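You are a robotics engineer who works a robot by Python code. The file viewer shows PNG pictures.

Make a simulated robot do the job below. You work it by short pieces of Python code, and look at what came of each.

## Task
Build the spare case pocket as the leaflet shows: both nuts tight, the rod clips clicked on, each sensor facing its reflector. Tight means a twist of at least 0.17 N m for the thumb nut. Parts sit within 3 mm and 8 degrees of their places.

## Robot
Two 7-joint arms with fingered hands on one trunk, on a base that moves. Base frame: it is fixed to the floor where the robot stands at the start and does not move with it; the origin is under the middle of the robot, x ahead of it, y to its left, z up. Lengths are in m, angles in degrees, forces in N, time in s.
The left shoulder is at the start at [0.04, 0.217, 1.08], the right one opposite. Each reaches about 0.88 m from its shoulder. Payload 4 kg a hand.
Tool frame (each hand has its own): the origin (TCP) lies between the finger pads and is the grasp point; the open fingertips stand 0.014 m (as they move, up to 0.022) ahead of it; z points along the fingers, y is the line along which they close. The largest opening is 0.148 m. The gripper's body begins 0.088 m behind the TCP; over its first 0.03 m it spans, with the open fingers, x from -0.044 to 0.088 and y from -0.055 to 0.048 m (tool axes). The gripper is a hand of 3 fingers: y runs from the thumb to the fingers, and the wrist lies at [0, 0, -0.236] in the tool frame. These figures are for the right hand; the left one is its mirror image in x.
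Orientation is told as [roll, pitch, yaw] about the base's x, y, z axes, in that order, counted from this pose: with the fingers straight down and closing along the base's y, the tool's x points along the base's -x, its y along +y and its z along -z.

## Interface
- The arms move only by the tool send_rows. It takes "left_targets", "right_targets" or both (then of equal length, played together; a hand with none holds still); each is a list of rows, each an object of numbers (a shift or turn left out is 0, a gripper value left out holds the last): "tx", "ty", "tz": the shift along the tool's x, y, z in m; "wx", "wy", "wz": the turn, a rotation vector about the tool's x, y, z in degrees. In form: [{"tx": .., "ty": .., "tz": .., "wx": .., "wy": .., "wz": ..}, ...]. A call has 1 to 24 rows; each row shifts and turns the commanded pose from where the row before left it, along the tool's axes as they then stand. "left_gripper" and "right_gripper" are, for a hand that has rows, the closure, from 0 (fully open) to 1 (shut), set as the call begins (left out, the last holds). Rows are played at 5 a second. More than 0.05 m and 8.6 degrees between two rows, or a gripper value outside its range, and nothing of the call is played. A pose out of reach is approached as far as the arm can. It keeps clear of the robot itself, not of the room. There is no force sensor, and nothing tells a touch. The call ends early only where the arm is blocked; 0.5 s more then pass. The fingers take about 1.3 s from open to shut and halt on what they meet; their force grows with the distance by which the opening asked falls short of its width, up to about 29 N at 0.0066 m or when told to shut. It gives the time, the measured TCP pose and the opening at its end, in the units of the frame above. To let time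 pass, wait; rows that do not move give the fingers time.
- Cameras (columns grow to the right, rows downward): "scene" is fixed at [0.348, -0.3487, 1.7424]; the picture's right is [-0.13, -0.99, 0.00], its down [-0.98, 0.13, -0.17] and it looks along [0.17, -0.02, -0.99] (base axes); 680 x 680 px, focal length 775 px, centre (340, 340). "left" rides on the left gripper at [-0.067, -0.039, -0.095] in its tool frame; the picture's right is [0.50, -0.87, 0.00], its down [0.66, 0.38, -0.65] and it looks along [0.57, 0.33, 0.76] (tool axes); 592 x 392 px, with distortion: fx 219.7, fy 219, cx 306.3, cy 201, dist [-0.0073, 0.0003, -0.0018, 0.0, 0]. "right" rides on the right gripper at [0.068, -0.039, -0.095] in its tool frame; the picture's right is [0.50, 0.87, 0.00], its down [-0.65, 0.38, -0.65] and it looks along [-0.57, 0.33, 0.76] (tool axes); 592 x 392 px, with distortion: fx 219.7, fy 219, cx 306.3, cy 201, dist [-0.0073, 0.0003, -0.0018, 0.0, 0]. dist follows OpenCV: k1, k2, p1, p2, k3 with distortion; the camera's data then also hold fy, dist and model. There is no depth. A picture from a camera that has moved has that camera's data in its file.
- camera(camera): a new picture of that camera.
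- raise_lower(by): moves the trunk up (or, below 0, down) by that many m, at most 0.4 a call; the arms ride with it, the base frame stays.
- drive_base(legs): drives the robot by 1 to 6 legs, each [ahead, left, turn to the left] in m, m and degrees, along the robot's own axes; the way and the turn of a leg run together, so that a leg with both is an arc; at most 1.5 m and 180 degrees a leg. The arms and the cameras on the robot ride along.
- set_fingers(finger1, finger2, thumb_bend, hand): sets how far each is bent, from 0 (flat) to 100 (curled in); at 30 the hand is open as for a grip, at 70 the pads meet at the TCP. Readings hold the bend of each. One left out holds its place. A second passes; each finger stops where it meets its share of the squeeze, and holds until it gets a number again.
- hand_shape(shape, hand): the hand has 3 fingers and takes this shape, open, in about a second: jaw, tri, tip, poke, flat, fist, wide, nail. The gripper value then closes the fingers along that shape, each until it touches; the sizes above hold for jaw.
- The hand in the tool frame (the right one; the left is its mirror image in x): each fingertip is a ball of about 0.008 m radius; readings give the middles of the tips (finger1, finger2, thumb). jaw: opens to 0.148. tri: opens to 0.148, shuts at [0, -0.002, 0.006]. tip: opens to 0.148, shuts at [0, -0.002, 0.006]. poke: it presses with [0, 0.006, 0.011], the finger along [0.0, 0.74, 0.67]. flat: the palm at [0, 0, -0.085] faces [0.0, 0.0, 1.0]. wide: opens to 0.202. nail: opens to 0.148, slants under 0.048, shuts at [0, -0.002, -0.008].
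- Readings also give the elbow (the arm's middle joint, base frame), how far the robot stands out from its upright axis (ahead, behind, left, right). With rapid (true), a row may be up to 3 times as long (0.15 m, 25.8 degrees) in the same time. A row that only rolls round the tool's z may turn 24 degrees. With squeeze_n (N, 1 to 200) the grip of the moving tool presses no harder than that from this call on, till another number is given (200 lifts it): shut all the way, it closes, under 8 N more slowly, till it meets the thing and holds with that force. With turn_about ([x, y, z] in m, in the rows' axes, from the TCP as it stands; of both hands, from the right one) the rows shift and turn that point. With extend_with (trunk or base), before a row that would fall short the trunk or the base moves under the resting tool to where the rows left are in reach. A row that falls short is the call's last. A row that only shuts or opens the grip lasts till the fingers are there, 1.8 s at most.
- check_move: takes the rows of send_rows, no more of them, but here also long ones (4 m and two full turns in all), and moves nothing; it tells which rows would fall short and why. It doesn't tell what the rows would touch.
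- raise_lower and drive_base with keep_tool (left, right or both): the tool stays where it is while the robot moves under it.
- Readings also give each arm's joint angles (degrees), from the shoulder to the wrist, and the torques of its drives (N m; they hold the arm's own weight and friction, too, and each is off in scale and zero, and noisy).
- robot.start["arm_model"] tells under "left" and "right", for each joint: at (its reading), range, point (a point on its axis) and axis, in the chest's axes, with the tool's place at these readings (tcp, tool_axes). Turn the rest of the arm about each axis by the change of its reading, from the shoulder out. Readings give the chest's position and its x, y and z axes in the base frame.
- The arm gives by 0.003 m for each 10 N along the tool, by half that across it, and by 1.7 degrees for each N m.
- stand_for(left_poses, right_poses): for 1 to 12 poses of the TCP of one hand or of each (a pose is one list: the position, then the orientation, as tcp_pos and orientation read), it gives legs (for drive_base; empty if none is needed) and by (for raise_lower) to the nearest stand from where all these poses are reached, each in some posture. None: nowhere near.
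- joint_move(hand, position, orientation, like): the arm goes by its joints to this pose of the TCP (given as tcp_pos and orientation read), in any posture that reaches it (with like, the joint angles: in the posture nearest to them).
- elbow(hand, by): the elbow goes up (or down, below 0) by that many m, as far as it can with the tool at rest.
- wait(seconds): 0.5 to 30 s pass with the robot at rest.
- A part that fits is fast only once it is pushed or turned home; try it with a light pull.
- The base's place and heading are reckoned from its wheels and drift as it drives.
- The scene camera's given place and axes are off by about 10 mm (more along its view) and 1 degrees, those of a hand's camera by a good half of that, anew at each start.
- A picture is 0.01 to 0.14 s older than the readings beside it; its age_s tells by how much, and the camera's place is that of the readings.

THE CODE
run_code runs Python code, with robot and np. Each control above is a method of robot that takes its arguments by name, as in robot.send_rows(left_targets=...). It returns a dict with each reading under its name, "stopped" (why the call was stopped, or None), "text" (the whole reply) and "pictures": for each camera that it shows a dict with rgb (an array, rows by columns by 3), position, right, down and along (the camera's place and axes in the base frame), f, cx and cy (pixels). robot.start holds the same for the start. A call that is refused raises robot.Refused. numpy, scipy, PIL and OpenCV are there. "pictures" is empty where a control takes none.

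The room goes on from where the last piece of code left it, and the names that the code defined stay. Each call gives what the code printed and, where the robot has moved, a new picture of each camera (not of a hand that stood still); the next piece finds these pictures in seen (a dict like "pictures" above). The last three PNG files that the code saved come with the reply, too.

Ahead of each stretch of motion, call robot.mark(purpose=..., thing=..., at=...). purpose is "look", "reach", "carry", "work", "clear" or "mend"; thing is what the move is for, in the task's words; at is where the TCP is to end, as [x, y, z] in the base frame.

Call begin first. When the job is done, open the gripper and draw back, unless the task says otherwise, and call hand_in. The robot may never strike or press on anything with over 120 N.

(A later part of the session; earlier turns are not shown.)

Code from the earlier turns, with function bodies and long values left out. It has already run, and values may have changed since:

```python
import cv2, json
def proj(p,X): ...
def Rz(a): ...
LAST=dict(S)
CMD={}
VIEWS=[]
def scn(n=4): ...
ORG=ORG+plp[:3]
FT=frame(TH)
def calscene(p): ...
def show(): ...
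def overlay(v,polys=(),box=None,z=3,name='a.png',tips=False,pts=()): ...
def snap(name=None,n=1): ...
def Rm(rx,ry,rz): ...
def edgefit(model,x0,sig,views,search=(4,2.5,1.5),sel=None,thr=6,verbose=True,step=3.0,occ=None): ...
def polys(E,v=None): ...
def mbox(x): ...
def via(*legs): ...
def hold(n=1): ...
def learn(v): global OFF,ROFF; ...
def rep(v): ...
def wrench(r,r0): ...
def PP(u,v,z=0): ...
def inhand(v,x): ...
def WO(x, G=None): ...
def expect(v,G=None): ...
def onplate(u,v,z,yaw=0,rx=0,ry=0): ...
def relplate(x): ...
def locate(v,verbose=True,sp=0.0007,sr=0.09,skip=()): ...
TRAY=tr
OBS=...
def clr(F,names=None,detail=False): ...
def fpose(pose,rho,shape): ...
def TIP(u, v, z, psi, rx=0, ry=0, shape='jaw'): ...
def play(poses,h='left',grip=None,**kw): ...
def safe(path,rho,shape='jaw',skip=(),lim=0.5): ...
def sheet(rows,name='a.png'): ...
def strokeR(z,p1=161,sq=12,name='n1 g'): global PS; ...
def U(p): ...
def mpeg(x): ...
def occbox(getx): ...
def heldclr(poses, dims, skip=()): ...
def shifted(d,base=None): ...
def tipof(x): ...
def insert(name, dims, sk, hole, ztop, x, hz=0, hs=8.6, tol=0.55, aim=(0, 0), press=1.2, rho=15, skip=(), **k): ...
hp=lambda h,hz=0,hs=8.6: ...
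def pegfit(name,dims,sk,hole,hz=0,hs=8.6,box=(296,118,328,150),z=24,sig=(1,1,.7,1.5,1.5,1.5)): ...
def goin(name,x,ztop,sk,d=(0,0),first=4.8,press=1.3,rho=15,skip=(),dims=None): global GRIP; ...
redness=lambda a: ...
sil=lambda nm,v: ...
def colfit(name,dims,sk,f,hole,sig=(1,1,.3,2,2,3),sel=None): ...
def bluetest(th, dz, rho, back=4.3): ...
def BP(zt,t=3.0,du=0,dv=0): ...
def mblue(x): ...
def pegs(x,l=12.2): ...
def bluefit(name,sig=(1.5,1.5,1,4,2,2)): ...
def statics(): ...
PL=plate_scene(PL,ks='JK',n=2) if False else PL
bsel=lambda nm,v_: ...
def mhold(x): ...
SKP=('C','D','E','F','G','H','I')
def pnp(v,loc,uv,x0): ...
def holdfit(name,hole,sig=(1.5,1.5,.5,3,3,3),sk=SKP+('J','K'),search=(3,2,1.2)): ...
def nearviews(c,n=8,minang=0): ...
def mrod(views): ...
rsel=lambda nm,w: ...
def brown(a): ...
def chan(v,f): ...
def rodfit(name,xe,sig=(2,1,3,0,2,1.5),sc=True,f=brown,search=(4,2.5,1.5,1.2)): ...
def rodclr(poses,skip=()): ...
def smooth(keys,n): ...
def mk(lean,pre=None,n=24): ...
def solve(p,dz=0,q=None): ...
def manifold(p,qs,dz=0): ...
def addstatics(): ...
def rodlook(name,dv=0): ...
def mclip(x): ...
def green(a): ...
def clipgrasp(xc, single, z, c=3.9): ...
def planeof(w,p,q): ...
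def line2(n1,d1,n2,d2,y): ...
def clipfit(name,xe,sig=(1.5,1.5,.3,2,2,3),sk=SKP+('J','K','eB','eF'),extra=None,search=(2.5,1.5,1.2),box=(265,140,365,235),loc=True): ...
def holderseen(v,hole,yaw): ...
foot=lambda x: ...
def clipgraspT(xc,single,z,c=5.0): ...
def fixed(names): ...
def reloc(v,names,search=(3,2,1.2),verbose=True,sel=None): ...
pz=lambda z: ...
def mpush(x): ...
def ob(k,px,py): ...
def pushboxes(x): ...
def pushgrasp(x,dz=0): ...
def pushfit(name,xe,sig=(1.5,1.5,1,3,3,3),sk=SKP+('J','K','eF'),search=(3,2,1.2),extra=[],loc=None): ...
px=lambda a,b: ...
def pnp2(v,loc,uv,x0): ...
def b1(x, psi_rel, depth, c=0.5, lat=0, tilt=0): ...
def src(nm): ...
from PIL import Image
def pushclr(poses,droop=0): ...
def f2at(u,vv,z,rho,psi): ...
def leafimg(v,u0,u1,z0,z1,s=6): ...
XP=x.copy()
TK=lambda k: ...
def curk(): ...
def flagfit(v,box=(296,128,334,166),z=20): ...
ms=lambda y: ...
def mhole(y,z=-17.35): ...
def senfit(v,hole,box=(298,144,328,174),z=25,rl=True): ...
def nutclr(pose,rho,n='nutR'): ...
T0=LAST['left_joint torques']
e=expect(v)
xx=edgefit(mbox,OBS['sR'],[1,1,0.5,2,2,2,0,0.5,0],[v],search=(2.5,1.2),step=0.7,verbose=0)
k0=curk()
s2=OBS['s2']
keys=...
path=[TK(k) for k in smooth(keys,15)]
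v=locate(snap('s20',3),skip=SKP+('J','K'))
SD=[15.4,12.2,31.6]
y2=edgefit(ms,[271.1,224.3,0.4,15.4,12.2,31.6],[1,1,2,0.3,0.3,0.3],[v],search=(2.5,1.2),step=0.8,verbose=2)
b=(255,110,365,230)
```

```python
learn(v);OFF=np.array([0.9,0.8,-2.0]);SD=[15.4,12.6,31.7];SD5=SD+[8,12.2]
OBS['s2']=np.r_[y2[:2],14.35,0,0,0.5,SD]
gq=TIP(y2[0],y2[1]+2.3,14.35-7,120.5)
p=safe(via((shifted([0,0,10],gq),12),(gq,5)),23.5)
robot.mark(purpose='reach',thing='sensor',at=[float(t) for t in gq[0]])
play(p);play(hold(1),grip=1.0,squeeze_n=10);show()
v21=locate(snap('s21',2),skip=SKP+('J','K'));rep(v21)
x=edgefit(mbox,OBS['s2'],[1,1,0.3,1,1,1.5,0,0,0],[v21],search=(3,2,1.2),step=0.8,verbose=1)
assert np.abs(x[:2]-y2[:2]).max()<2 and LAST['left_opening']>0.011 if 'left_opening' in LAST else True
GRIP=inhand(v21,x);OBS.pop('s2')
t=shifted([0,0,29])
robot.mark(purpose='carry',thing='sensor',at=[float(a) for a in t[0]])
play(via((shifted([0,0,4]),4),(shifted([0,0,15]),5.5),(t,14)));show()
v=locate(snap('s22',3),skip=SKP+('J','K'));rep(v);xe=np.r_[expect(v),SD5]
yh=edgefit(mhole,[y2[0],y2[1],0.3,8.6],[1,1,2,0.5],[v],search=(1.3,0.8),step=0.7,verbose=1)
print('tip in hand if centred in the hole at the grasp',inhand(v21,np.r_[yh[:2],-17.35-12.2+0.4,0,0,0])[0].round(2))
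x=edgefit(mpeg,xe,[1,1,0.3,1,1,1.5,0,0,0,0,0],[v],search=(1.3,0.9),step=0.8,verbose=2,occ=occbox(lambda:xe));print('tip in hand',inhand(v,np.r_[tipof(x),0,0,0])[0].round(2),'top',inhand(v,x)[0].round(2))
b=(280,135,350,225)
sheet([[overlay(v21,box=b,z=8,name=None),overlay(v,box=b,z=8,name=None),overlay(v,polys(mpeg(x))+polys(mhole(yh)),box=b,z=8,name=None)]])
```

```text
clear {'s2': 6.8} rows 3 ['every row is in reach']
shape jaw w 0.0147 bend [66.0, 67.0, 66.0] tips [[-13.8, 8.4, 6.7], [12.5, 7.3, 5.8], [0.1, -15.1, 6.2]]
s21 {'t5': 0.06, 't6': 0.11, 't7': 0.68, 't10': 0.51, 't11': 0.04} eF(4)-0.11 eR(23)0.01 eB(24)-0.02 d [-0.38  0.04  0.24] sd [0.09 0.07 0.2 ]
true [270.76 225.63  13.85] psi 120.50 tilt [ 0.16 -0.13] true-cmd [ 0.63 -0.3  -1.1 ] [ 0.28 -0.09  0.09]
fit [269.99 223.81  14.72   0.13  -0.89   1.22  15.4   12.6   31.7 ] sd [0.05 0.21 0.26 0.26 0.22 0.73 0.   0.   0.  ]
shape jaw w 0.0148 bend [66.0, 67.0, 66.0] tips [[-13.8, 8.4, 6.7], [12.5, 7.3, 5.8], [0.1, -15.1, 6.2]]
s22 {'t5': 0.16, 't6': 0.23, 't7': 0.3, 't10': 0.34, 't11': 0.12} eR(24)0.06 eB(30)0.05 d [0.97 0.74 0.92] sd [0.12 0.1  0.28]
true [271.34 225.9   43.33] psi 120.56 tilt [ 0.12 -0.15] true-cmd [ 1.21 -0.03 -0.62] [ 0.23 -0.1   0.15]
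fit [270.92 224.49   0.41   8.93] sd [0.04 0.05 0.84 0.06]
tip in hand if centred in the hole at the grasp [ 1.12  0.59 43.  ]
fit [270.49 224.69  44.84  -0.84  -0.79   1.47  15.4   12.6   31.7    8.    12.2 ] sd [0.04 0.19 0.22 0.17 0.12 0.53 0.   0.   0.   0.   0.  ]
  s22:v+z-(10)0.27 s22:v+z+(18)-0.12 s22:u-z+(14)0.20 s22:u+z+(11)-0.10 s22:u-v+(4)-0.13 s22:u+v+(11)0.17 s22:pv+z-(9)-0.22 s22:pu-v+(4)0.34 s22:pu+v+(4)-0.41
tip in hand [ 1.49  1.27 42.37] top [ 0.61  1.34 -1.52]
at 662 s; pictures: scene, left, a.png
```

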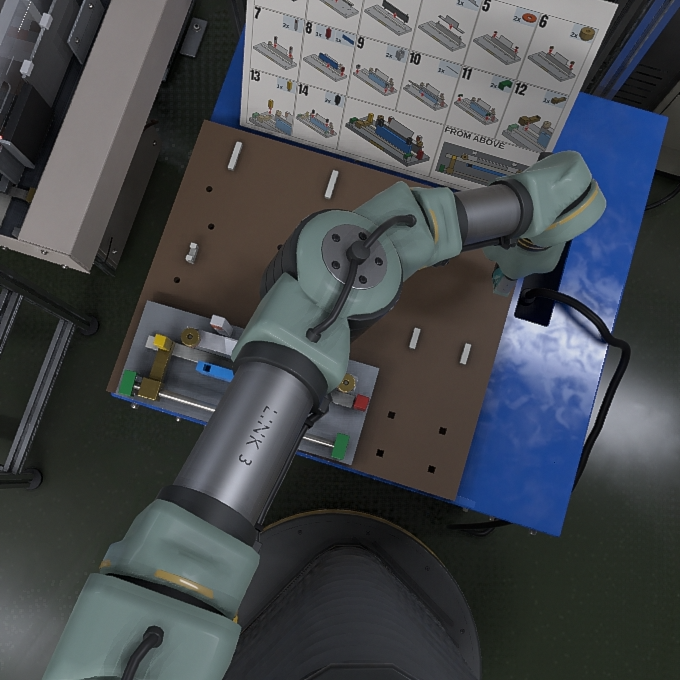

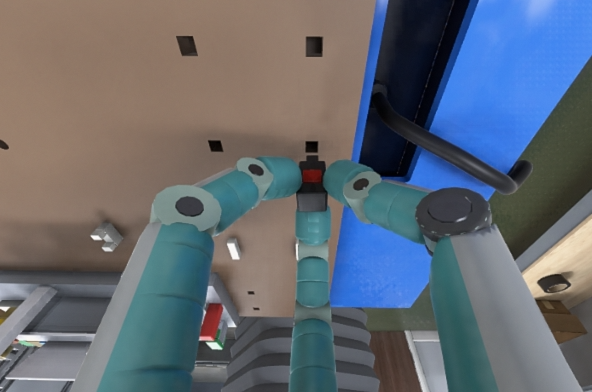

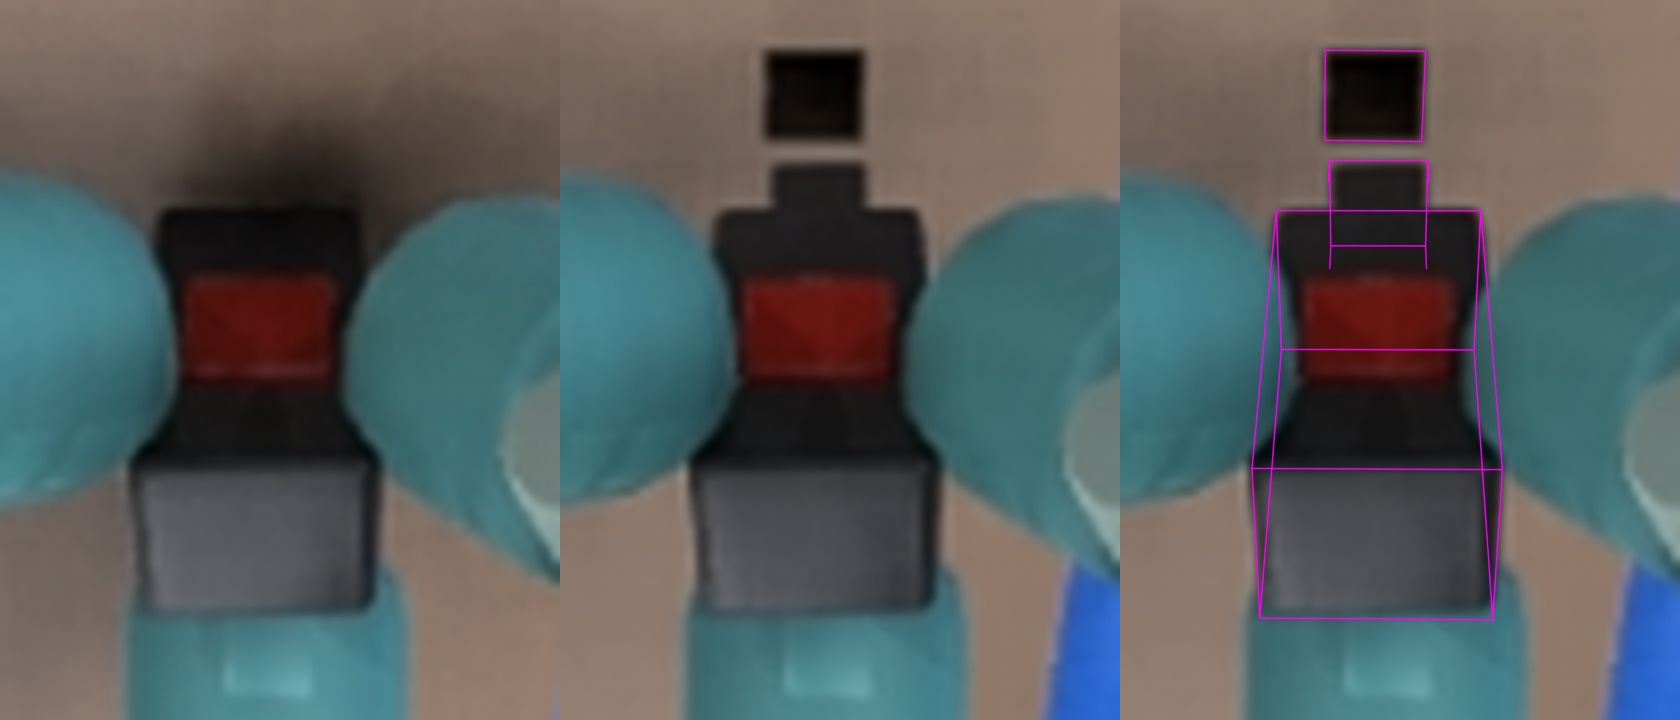

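```python
t=tipof(x);R=Rm(-0.3,-0.75,1.2);xg=np.r_[t+R[:,2]*43.9,-0.3,-0.75,1.2,SD5];GRIP=inhand(v,xg)
OFF=np.array([0.6,0.8,-1.0])
h1=onplate(-47,-1.5,44.6+43.9+5,0)
keys=[xg[:6],np.r_[258,214,84,-0.2,-0.5,1.2],np.r_[160,150,128,0,0,1.3],np.r_[-10,36,143,0,0,1.3],np.r_[h1[0]+2,h1[1]+5,122,0,0,1.3],h1]
path=[WO(k) for k in smooth(keys,21)]
print(np.round([np.linalg.norm(b[0]-a[0])*1e3 for a,b in zip([CMD['left']]+path[:-1],path)],0))
heldclr(path,[15.4,12.8,43.9]);safe(path,16)
for r in(16,18.5,21):
    q=WO(onplate(-47,-1.5,75));print(r,nutclr(q,r,'nutL'),clr(fpose(q,r,'jaw'),['guide','flange','rG','flag'],True))
robot.mark(purpose='carry',thing='sensor',at=[float(a) for a in path[-1][0]])
play(path);show();print(LAST['left_joint angles'])
v=reloc(snap('s23',3),['blue','plate','rG']);rep(v)
x,yh=senfit(v,(-47,-1.5),box=(298,141,328,171))
```

```text
[11. 15. 15. 16. 21. 26. 29. 30. 28. 30. 30. 30. 29. 27. 25. 24. 26. 20. 12. 14. 11.]
held {'flange': 7.8, 'nutL': 13.8, 'blueP': 5.0}
clear {'flange': 17.8, 'nutL': 15.1} rows 21 ['every row is in reach']
16 [2.8, 32.4, 27.7] {'flange': [27.0, 36.8, 11.4], 'guide': [15.8, 33.8, 15.9], 'rG': [30.0, 56.9, 32.2], 'flag': [30.3, 54.4, 64.2]}
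18.5 [1.4, 34.5, 29.2] {'flange': [28.2, 39.0, 10.4], 'guide': [15.2, 36.0, 15.3], 'rG': [29.8, 59.4, 31.7], 'flag': [29.0, 55.3, 66.4]}
21 [-0.1, 36.6, 30.8] {'flange': [29.6, 41.2, 9.2], 'guide': [14.6, 38.3, 14.7], 'rG': [29.6, 61.9, 31.4], 'flag': [27.8, 56.3, 68.5]}
shape jaw w 0.0152 bend [66.0, 67.0, 66.0] tips [[-14.1, 7.3, 5.9], [11.5, 5.5, 5.7], [-0.1, -13.7, 5.0]]
[60.2, 87.4, -110.6, 122.5, -140.7, 59.7, 0.5]
fit [ 0.18 -0.34  1.25] sd [0.02 0.04 0.07]
true [-46.79 -17.86  91.39] psi 120.48 tilt [0.03 0.77] true-cmd [-0.4   0.24 -1.59] [-0.26  0.21 -0.1 ]
expect [-48.02  -2.02  92.92  -0.38   0.17  -0.19] tip [-48.15  -2.31  49.03] 
fit    [-48.08  -1.65  93.03  -0.31  -0.31   0.89] tip [-47.84  -1.88  49.13] 
socket [-47.1   -1.55  44.6    0.     0.    -0.05] socket-tip [ 0.73  0.35 -4.53]
at 668 s; pictures: scene, left, a.png
```

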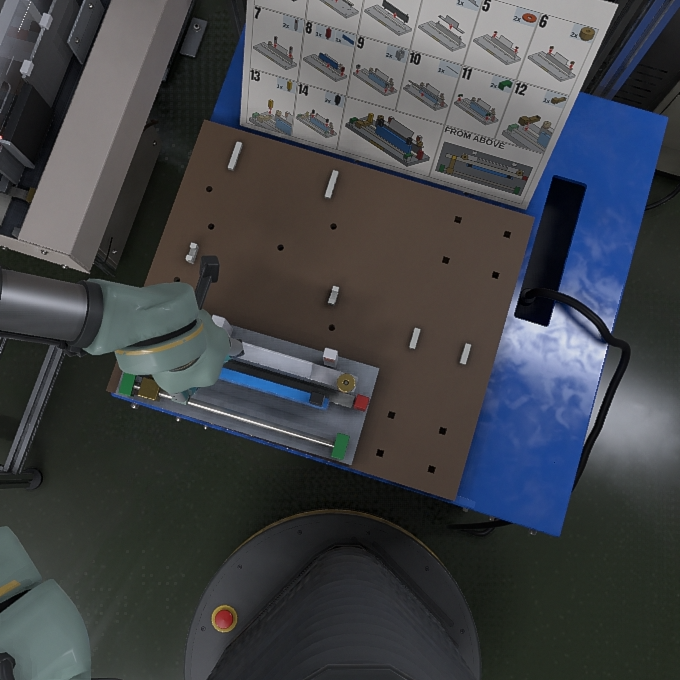

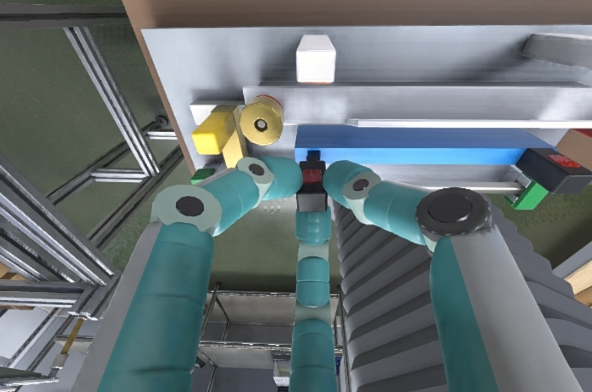

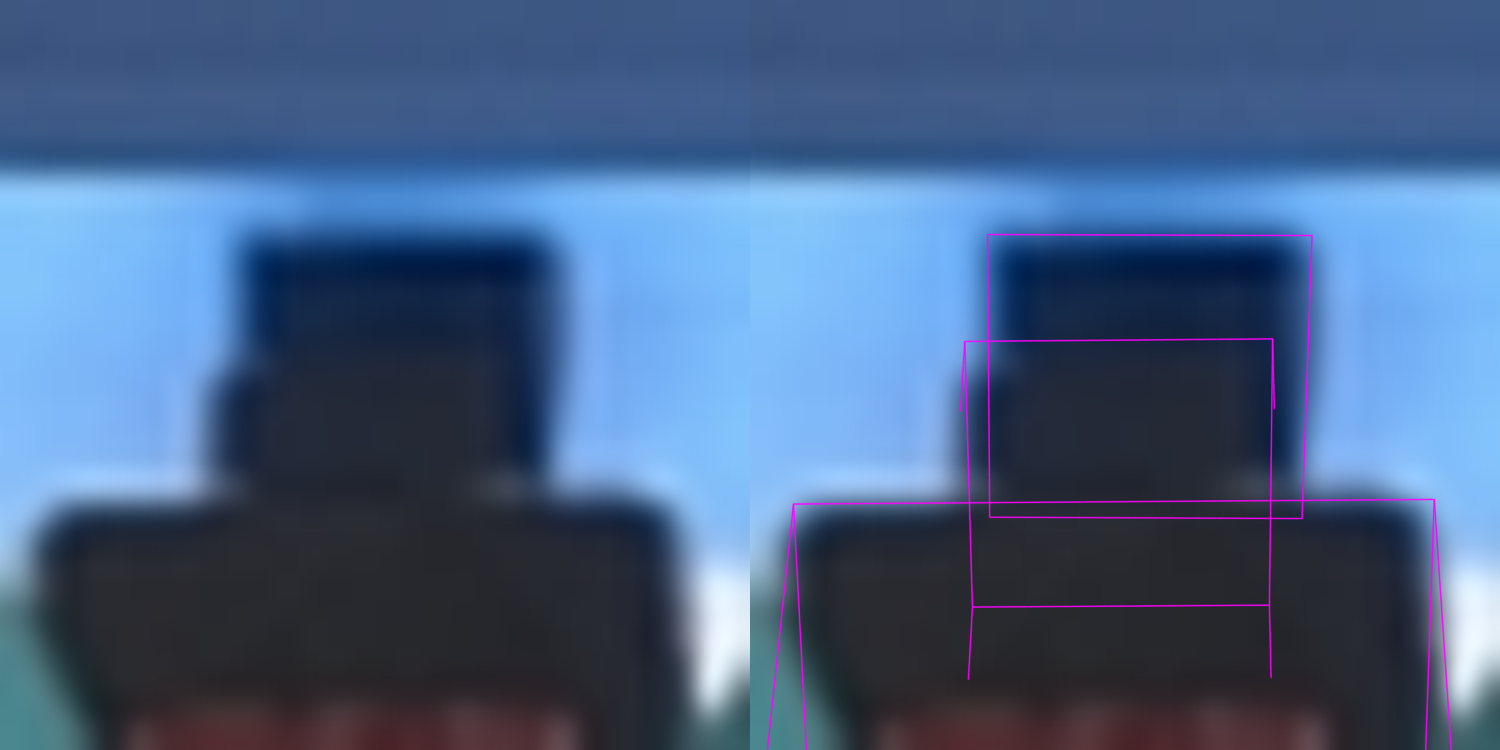

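```python
GRIP=inhand(v,np.r_[(np.r_[expect(v),SD5]+x)[:6]/2])
p=via((shifted([0.85,0.5,-3.2]),2))
robot.mark(purpose='carry',thing='sensor',at=[float(a) for a in p[-1][0]])
play(p);T0=LAST['left_joint torques']
v=reloc(snap('s24',3),['blue','plate','rG']);rep(v)
x,yh=senfit(v,(-47,-1.5),box=(298,141,328,171))
```

```text
fit [ 0.79 -0.71  1.16] sd [0.02 0.03 0.07]
true [-45.8  -16.84  89.09] psi 120.51 tilt [0.09 0.8 ] true-cmd [-0.26  0.76 -0.69] [-0.2   0.23 -0.07]
expect [-47.03  -0.85  90.68  -0.28  -0.04   0.38] tip [-46.99  -1.06  46.78] 
fit    [-47.07  -0.6   90.83  -0.24   0.23   0.62] tip [-47.24  -0.78  46.93] 
socket [-47.24  -1.35  44.6    0.     0.     0.05] socket-tip [ 0.02 -0.56 -2.33]
at 669 s; pictures: scene, a.png
```

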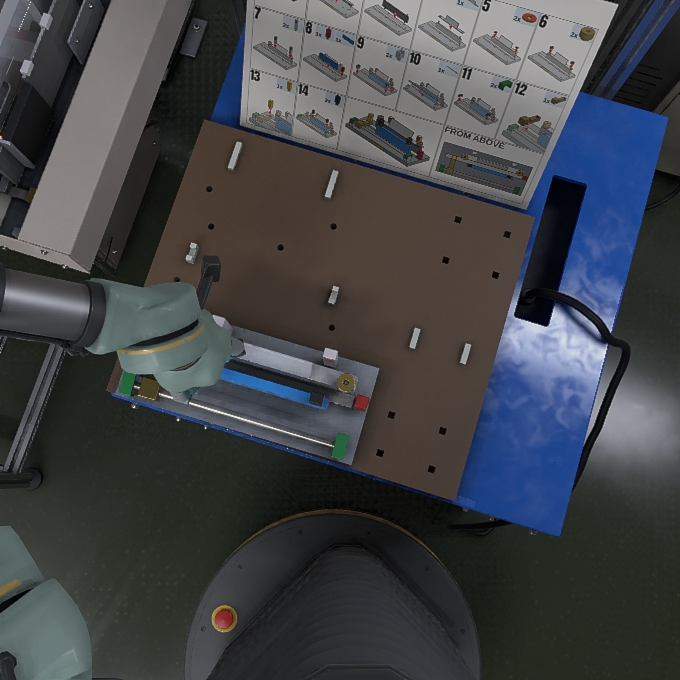

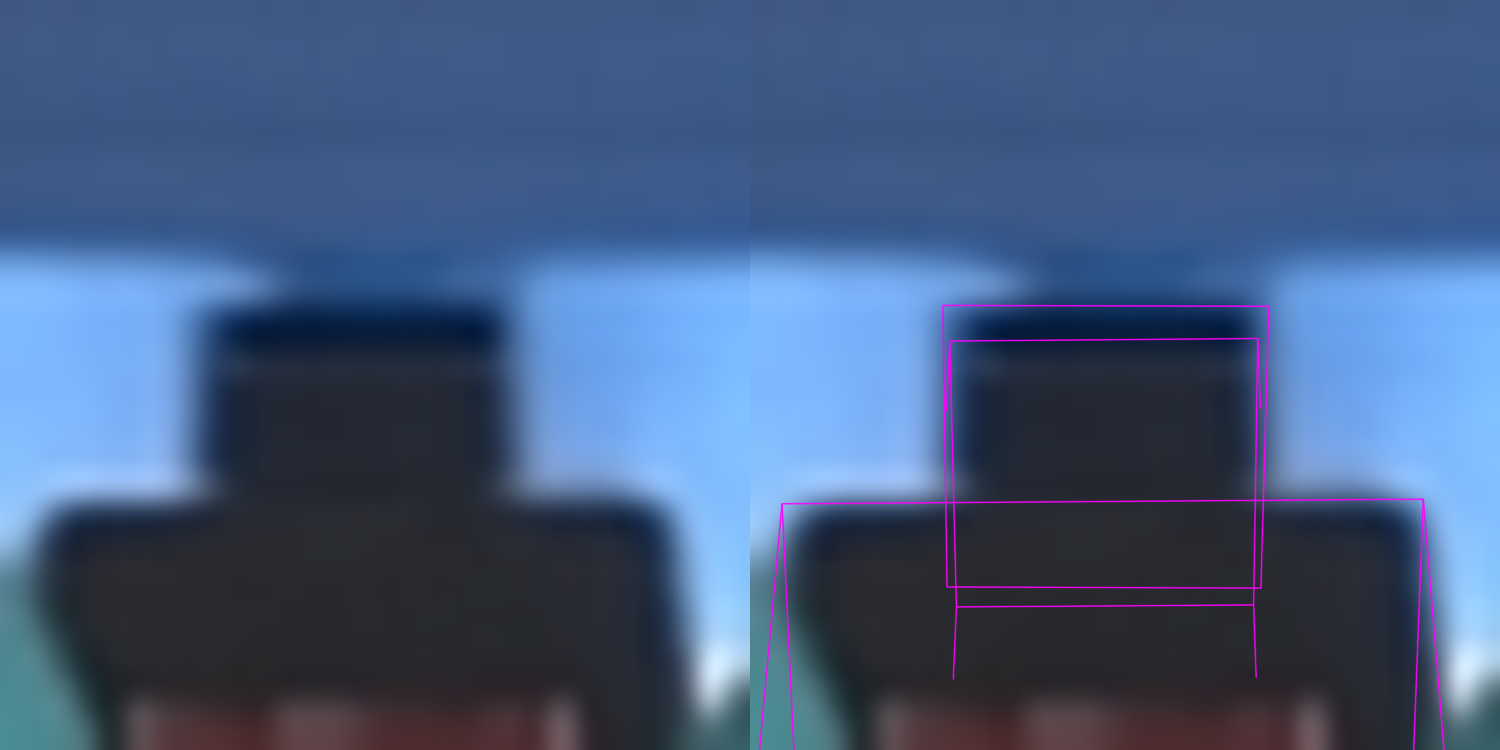

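```python
robot.mark(purpose='carry',thing='sensor',at=[float(a) for a in shifted([0,-0.2,-15])[0]])
play(via((shifted([-0.1,-0.25,-1.5]),2),(shifted([-0.1,-0.25,-5.6]),1.5)));print(wrench(LAST,T0)[0]);show()
v=reloc(snap('s25',2),['blue','plate','rG']);rep(v);e=expect(v);print(relplate(e))
b=(280,135,350,225);sheet([[overlay(VIEWS[-2],box=b,z=8,name=None),overlay(v,box=b,z=8,name=None),overlay(v,polys(mbox(np.r_[e,SD])),box=b,z=8,name=None)]])
```

```text
[-0.8  0.1  1.9]
shape jaw w 0.0152 bend [66.0, 67.0, 66.0] tips [[-14.8, 6.7, 5.2], [11.5, 6.8, 5.0], [-0.1, -13.7, 5.0]]
fit [-0.64 -1.38  0.56] sd [0.02 0.03 0.07]
true [-45.24 -17.56  83.2 ] psi 120.56 tilt [0.16 0.87] true-cmd [ 0.4   0.29 -0.98] [-0.13  0.3  -0.02]
[-46.49  -1.58  84.78  -0.21   0.02   0.42]
at 670 s; pictures: scene, left, a.png
```

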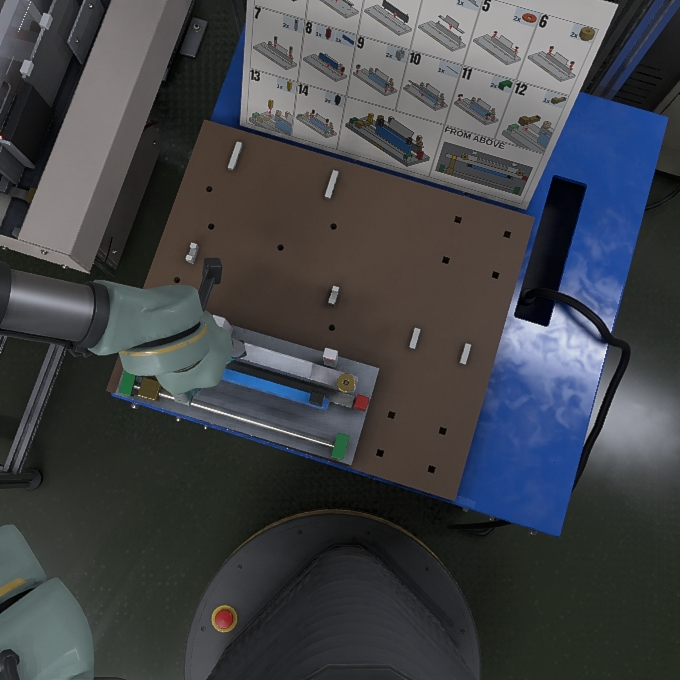

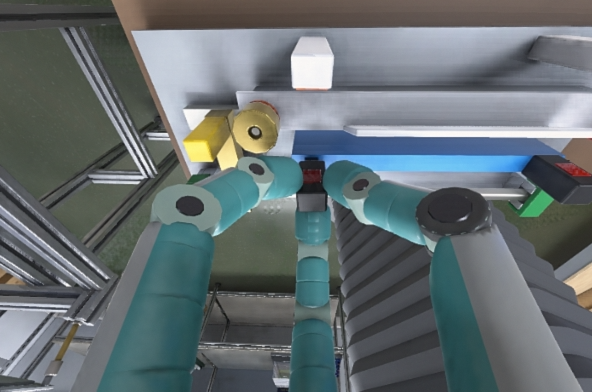

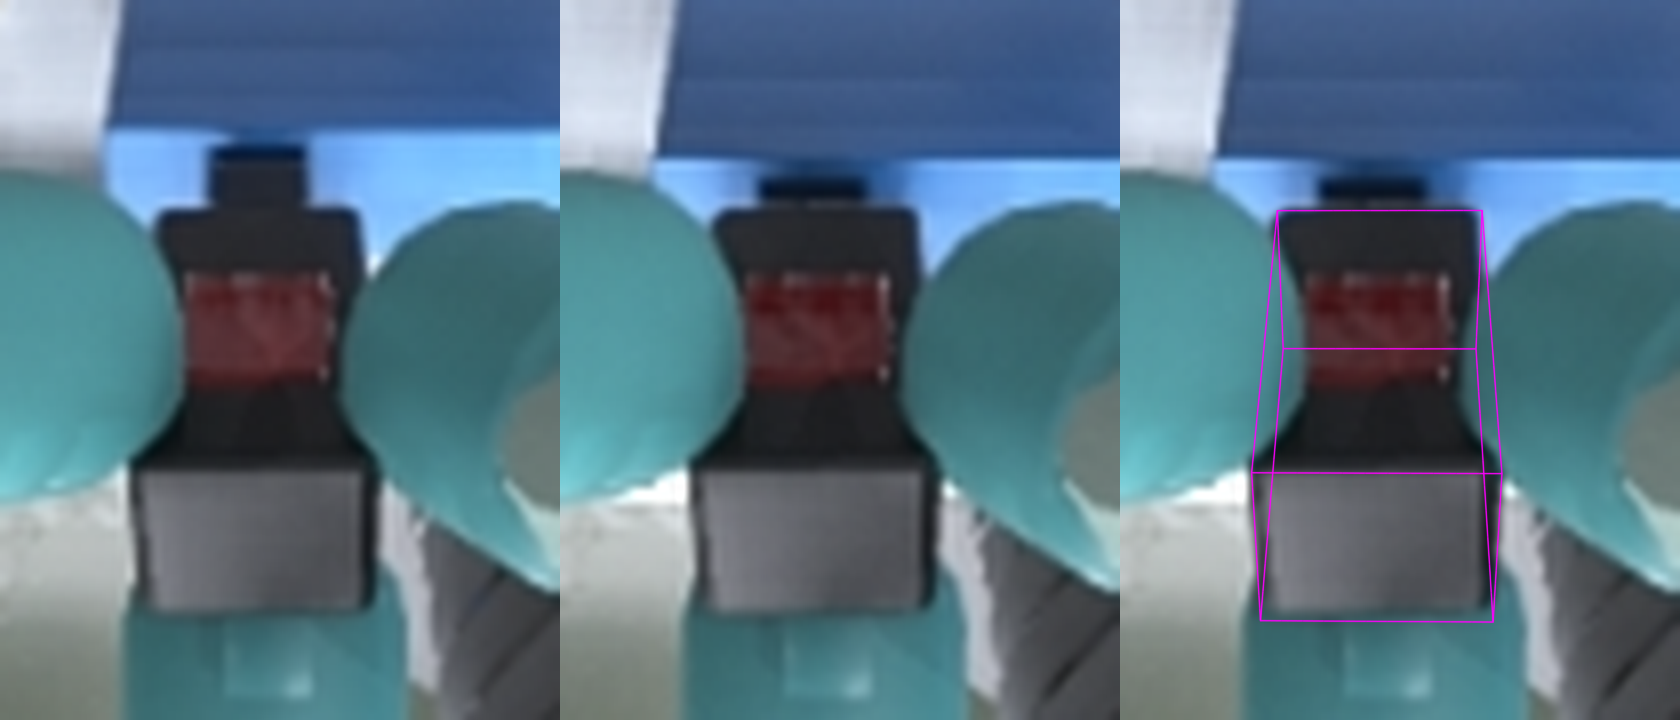

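```python
learn(v);p=via((shifted([-0.4,0,76.5-2.6-e[2]]),2.8));safe(p,16,skip=('nutL',));print(nutclr(p[-1],16,'nutL'))
robot.mark(purpose='work',thing='sensor',at=[float(a) for a in p[-1][0]])
play(p);print(wrench(LAST,T0)[0]);show()
v=reloc(snap('s26',2),['blue','plate','rG']);rep(v);e=expect(v);print(relplate(e))
sheet([[overlay(v,box=b,z=10,name=None),overlay(v,polys(mbox(np.r_[onplate(-47.1,-1.5,76.3),SD]))+polys(fixed(['blue'])),box=b,z=10,name=None)]])
```

```text
clear {'flange': 11.1, 'dark': 18.2, 'guide': 15.0, 'blueP': 14.3} rows 4 ['every row is in reach']
[2.1, 32.6, 27.8]
[ 0.6 -0.8 -3.2]
shape jaw w 0.0152 bend [66.0, 67.0, 66.0] tips [[-14.8, 6.7, 5.2], [12.3, 7.5, 6.1], [-0.1, -13.7, 5.0]]
fit [ 0.72 -0.08  0.4 ] sd [0.03 0.03 0.06]
true [-45.18 -17.38  74.89] psi 120.56 tilt [0.13 0.83] true-cmd [0.86 0.47 1.6 ] [-0.16  0.27 -0.03]
[-46.42  -1.4   76.48  -0.24  -0.01   0.42]
at 671 s; pictures: scene, left, a.png
```

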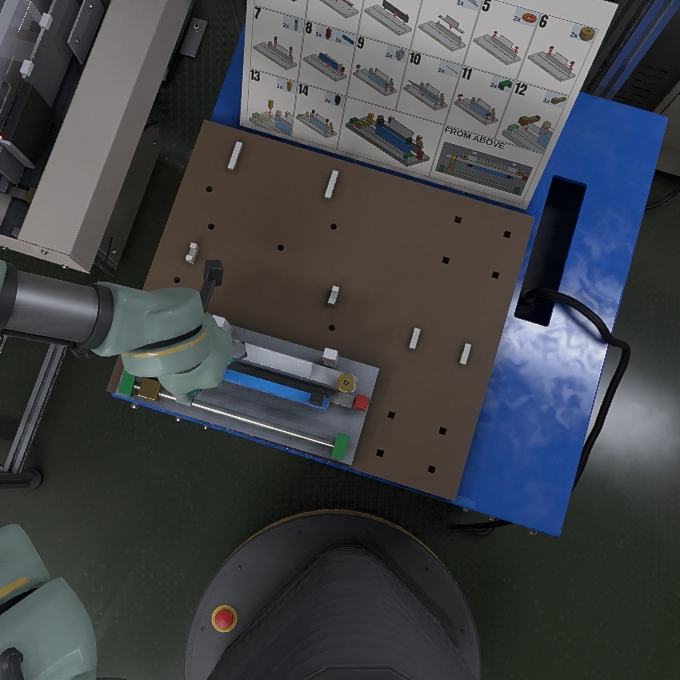

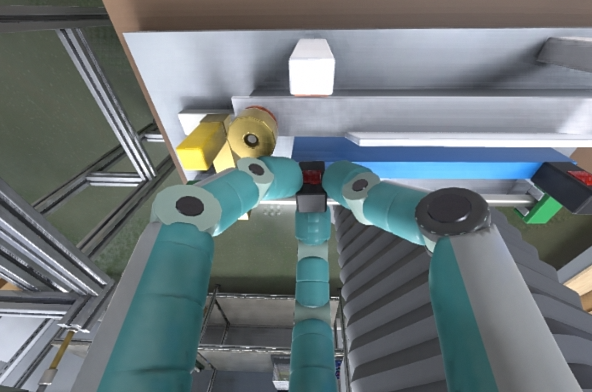

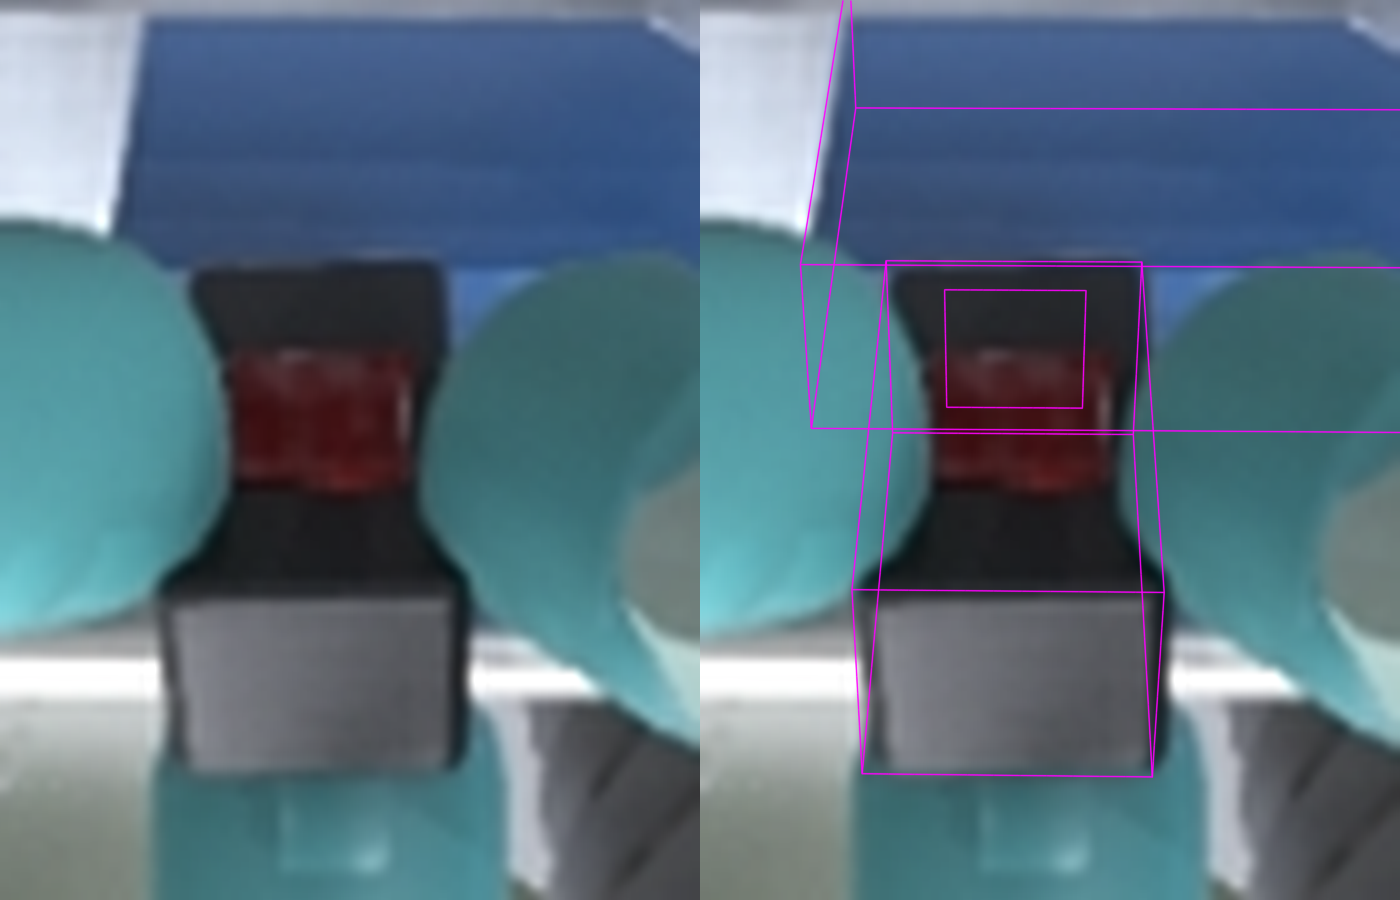

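```python
OBS['sL']=np.r_[onplate(-46.8,-1.5,76.4),15.4,12.4,31.8]
robot.mark(purpose='clear',thing='sensor',at=[float(a) for a in shifted([0,0,50])[0]])
play([shifted([0,0,2.4])])
play(hold(1),grip=0.845);show()
play(via((shifted([0,0,8]),8),(shifted([0,0,22]),14),(shifted([0,-4,48]),26)))
v=reloc(snap('s27',3),['blue','plate','rG']);rep(v)
xx=edgefit(mbox,OBS['sL'],[1,1,0.5,2,2,2,0,0.5,0],[v],search=(2.5,1.2),step=0.7,verbose=0);print(relplate(xx),xx[6:])
b=(255,90,375,200);sheet([[overlay(v,box=b,z=7,name=None),overlay(v,polys(mbox(xx))+polys(fixed(['blue','rG'])),box=b,z=7,name=None)]])
```

```text
shape jaw w 0.0233 bend [64.0, 64.0, 63.0] tips [[-16.5, 9.7, 6.3], [16.2, 9.0, 6.1], [0.2, -18.9, 6.6]]
fit [ 0.28 -0.31  1.23] sd [0.03 0.04 0.11]
true [-45.16 -21.58 122.42] psi 120.59 tilt [0.08 0.75] true-cmd [ 0.88  0.27 -1.27] [-0.2   0.18  0.  ]
[-46.74  -1.48  77.53   1.18  -0.06   1.78] [15.4    12.0694 31.8   ]
at 674 s; pictures: scene, left, a.png
```

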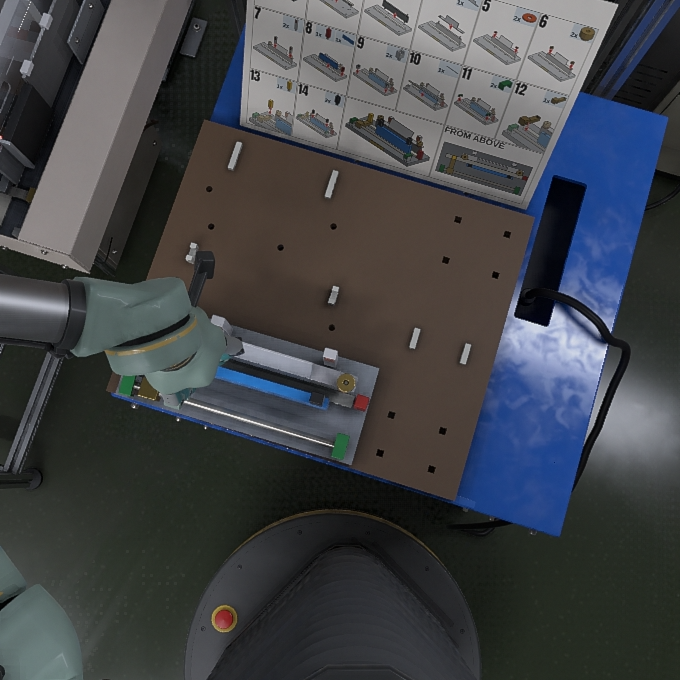

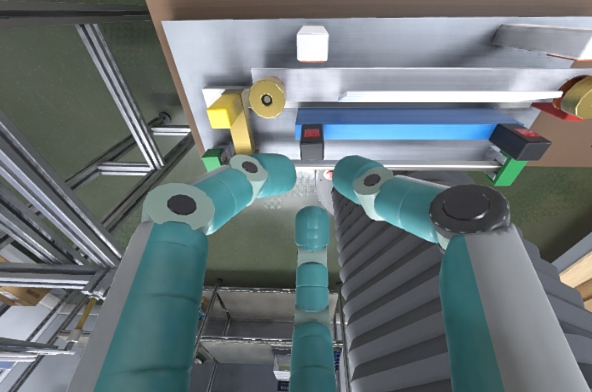

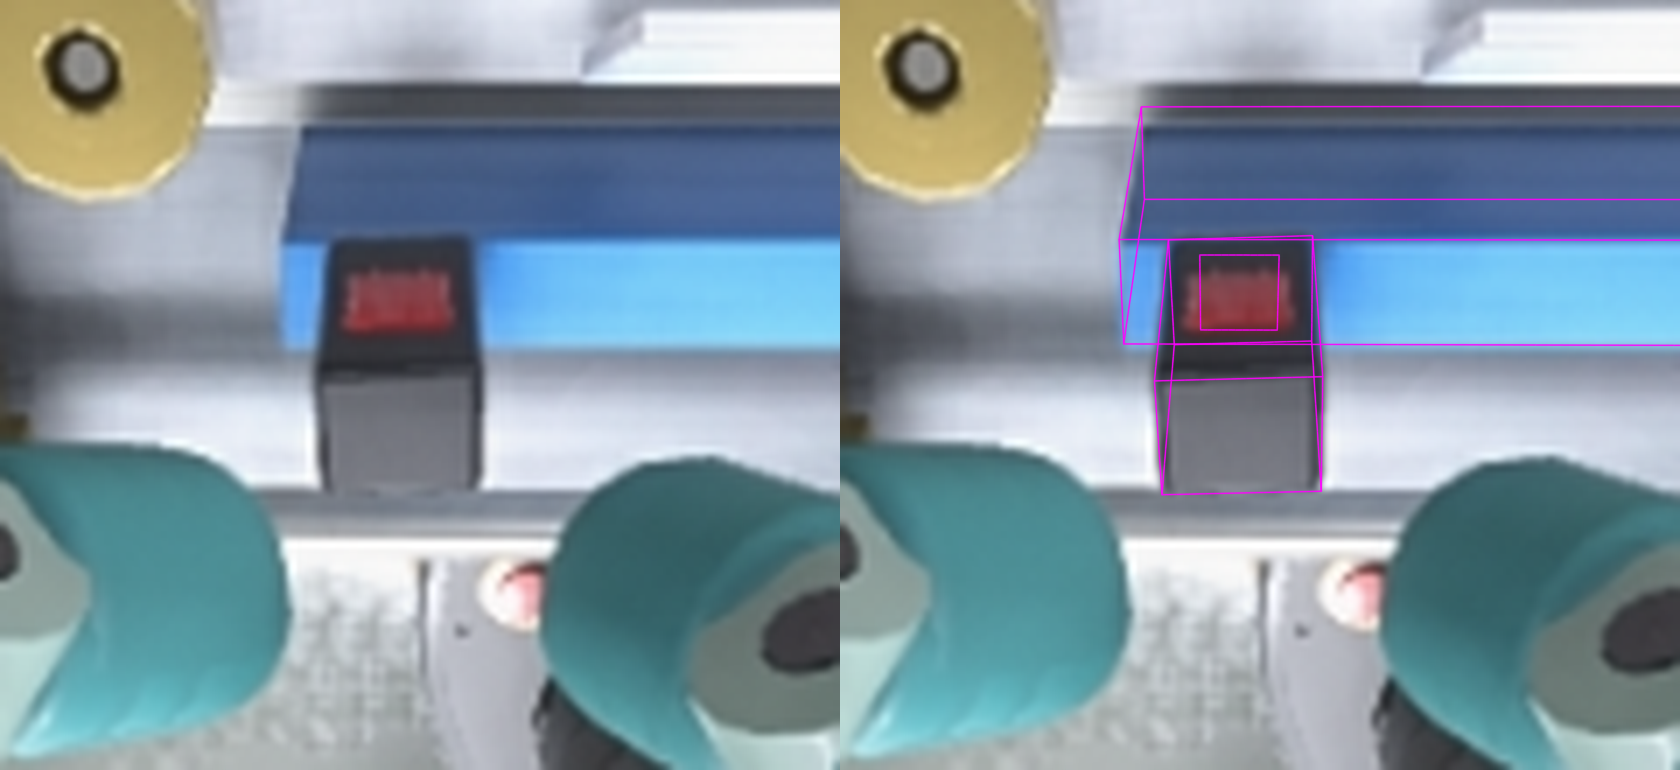

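```python
k0=curk();keys=[k0,k0+[-10,-14,28,0,0,0],np.r_[-95,-80,185,0,0,120.5],np.r_[-140,-125,205,0,0,120.5]]
path=[TK(k) for k in smooth(keys,10)]
safe(path,np.array([82,82,82.]),lim=8)
robot.mark(purpose='clear',thing='case pocket',at=[float(t) for t in path[-1][0]])
play(path,grip=0.0,squeeze_n=200);show();print(LAST['left_joint angles'],LAST.get('left_elbow'))
S=scn(6);S['name']='final'
im=Image.fromarray(np.clip(S['rgb'],0,255).astype(np.uint8)).crop((90,270,400,490)).resize((1550,1100),Image.LANCZOS);im.save('a.png')
```

```text
clear {} rows 10 ['every row is in reach']
shape jaw w 0.1465 bend [30.0, 30.0, 31.0] tips [[-71.3, 40.8, 5.9], [71.2, 40.5, 6.0], [0.4, -82.0, 4.5]]
[63.3, 123.2, -107.5, 140.0, -130.5, 62.8, -26.6] [0.3573, 0.1278, 1.3588]
at 677 s; pictures: scene, left, a.png
```

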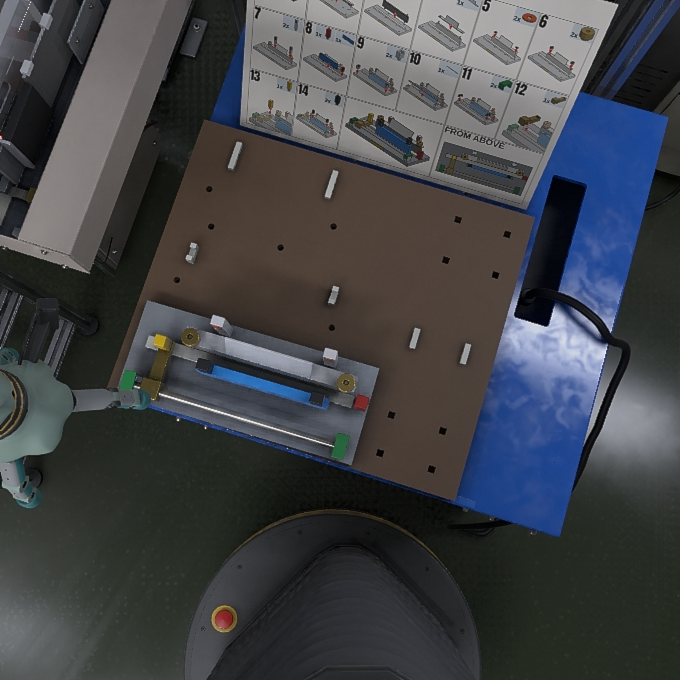

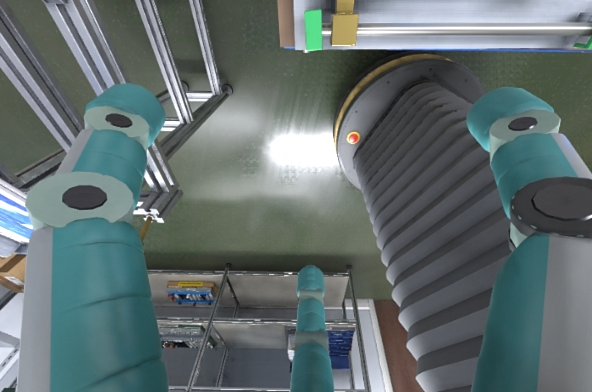

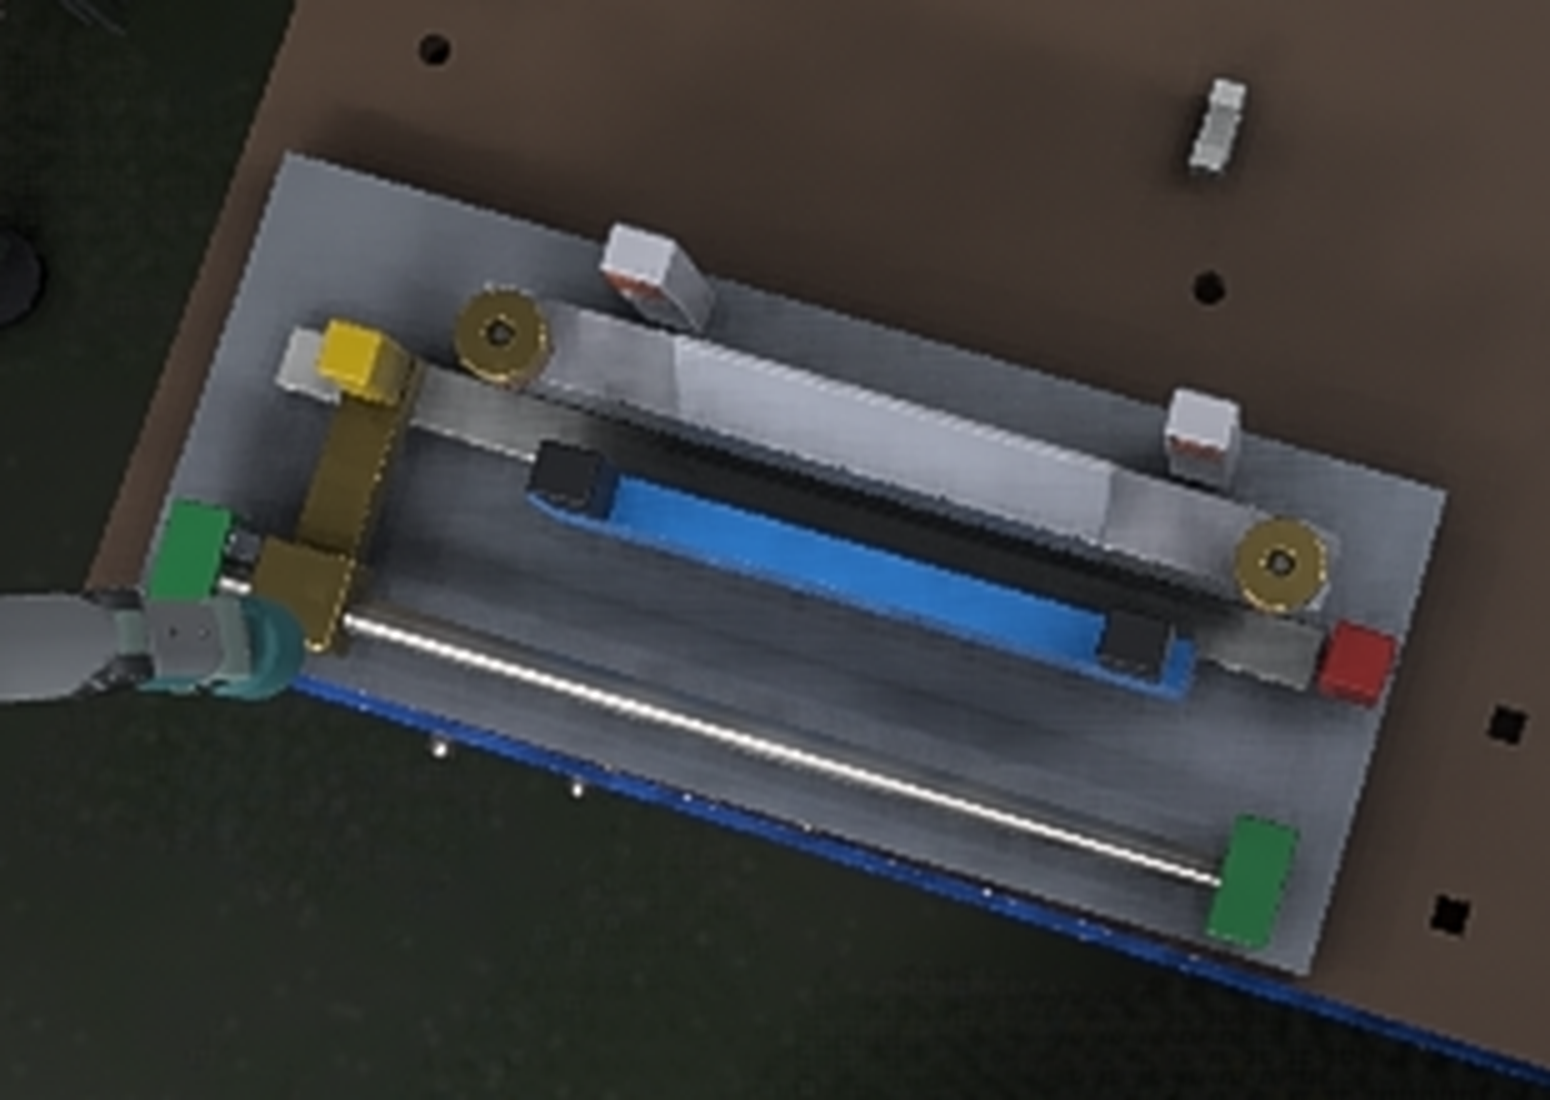

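```python
S=calscene(S);S['name']='final'
v=snap('fin',3);v=reloc(v,['plate','cJ'],search=(4,2,1.2));rep(v)
xq=edgefit(mpush,XP,[1,1,0.15,0.5,0.3,0.7]+[0]*11,[v],search=(2,1.2),step=0.7,thr=5,verbose=0);print('pusher',relplate(xq))
for n in('cJ','cK','flag','sL','sR','redI','rG','rH'):
    vs=[S]+[w for w in VIEWS if w.get('name') in(('s27','s19','fin') if n in('cJ','cK') else ('s27','s19'))]
    xx=edgefit(mbox,OBS[n],[1,1,1,0,0,2,0,0,0],vs,search=(1.5,1.0),step=1.0,verbose=0);print(n,relplate(xx))
U,V=np.meshgrid(np.arange(-175,175,0.25),np.arange(80,-80,-0.25));X=np.array([PP(0,0,0)])+np.stack([U,V,U*0+30],-1).reshape(-1,3)@Rz(PL[2]).T
uv=proj(S,ORG+X/1e3@FT.T).reshape(U.shape+(2,)).astype(np.float32);top=np.clip(cv2.remap(S['rgb'].astype(np.float32),uv[...,0],uv[...,1],cv2.INTER_CUBIC)*1.4,0,255).astype(np.uint8)
lf=leafimg(S,145,278,-14,42,10);lf=cv2.resize(np.clip(lf.astype(float)*1.4,0,255).astype(np.uint8),(top.shape[1],int(lf.shape[0]*top.shape[1]/lf.shape[1])))
Image.fromarray(np.vstack([top,lf])).save('a.png')
Image.fromarray(np.clip(leafimg(S,-150,300,-20,230,3.6).astype(float)*1.4,0,255).astype(np.uint8)).save('b.png')
overlay(v,polys(mpush(xq))+polys(fixed(['plate','cJ','cK'])),box=(270,0,592,70),z=5,name='c.png');
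```

```text
fit [-0.51  0.28 -0.51] sd [0.07 0.06 0.32]
true [-138.97 -124.76  210.33] psi 120.50 tilt [-0.04 -0.05] true-cmd [ 1.43  0.53 -1.25] [-0.18  0.25 -0.03]
pusher [-110.28  -45.66   32.53    1.07   -0.2    89.98]
cJ [-140.16  -46.76   30.84    0.      0.     94.17]
cK [139.98 -46.73  31.24   0.     0.    89.32]
flag [-111.16   13.13   57.86    0.      0.     -2.01]
sL [-46.79  -1.74  77.     0.     0.     0.44]
sR [96.83 -0.84 76.84  0.    0.    1.48]
redI [150.07  13.33  39.79   0.     0.    -1.99]
rG [-47.12  55.27  72.15   0.     0.    -0.73]
rH [97.04 55.43 72.41  0.    0.    0.65]
at 677 s; pictures: a.png, b.png, c.png
```

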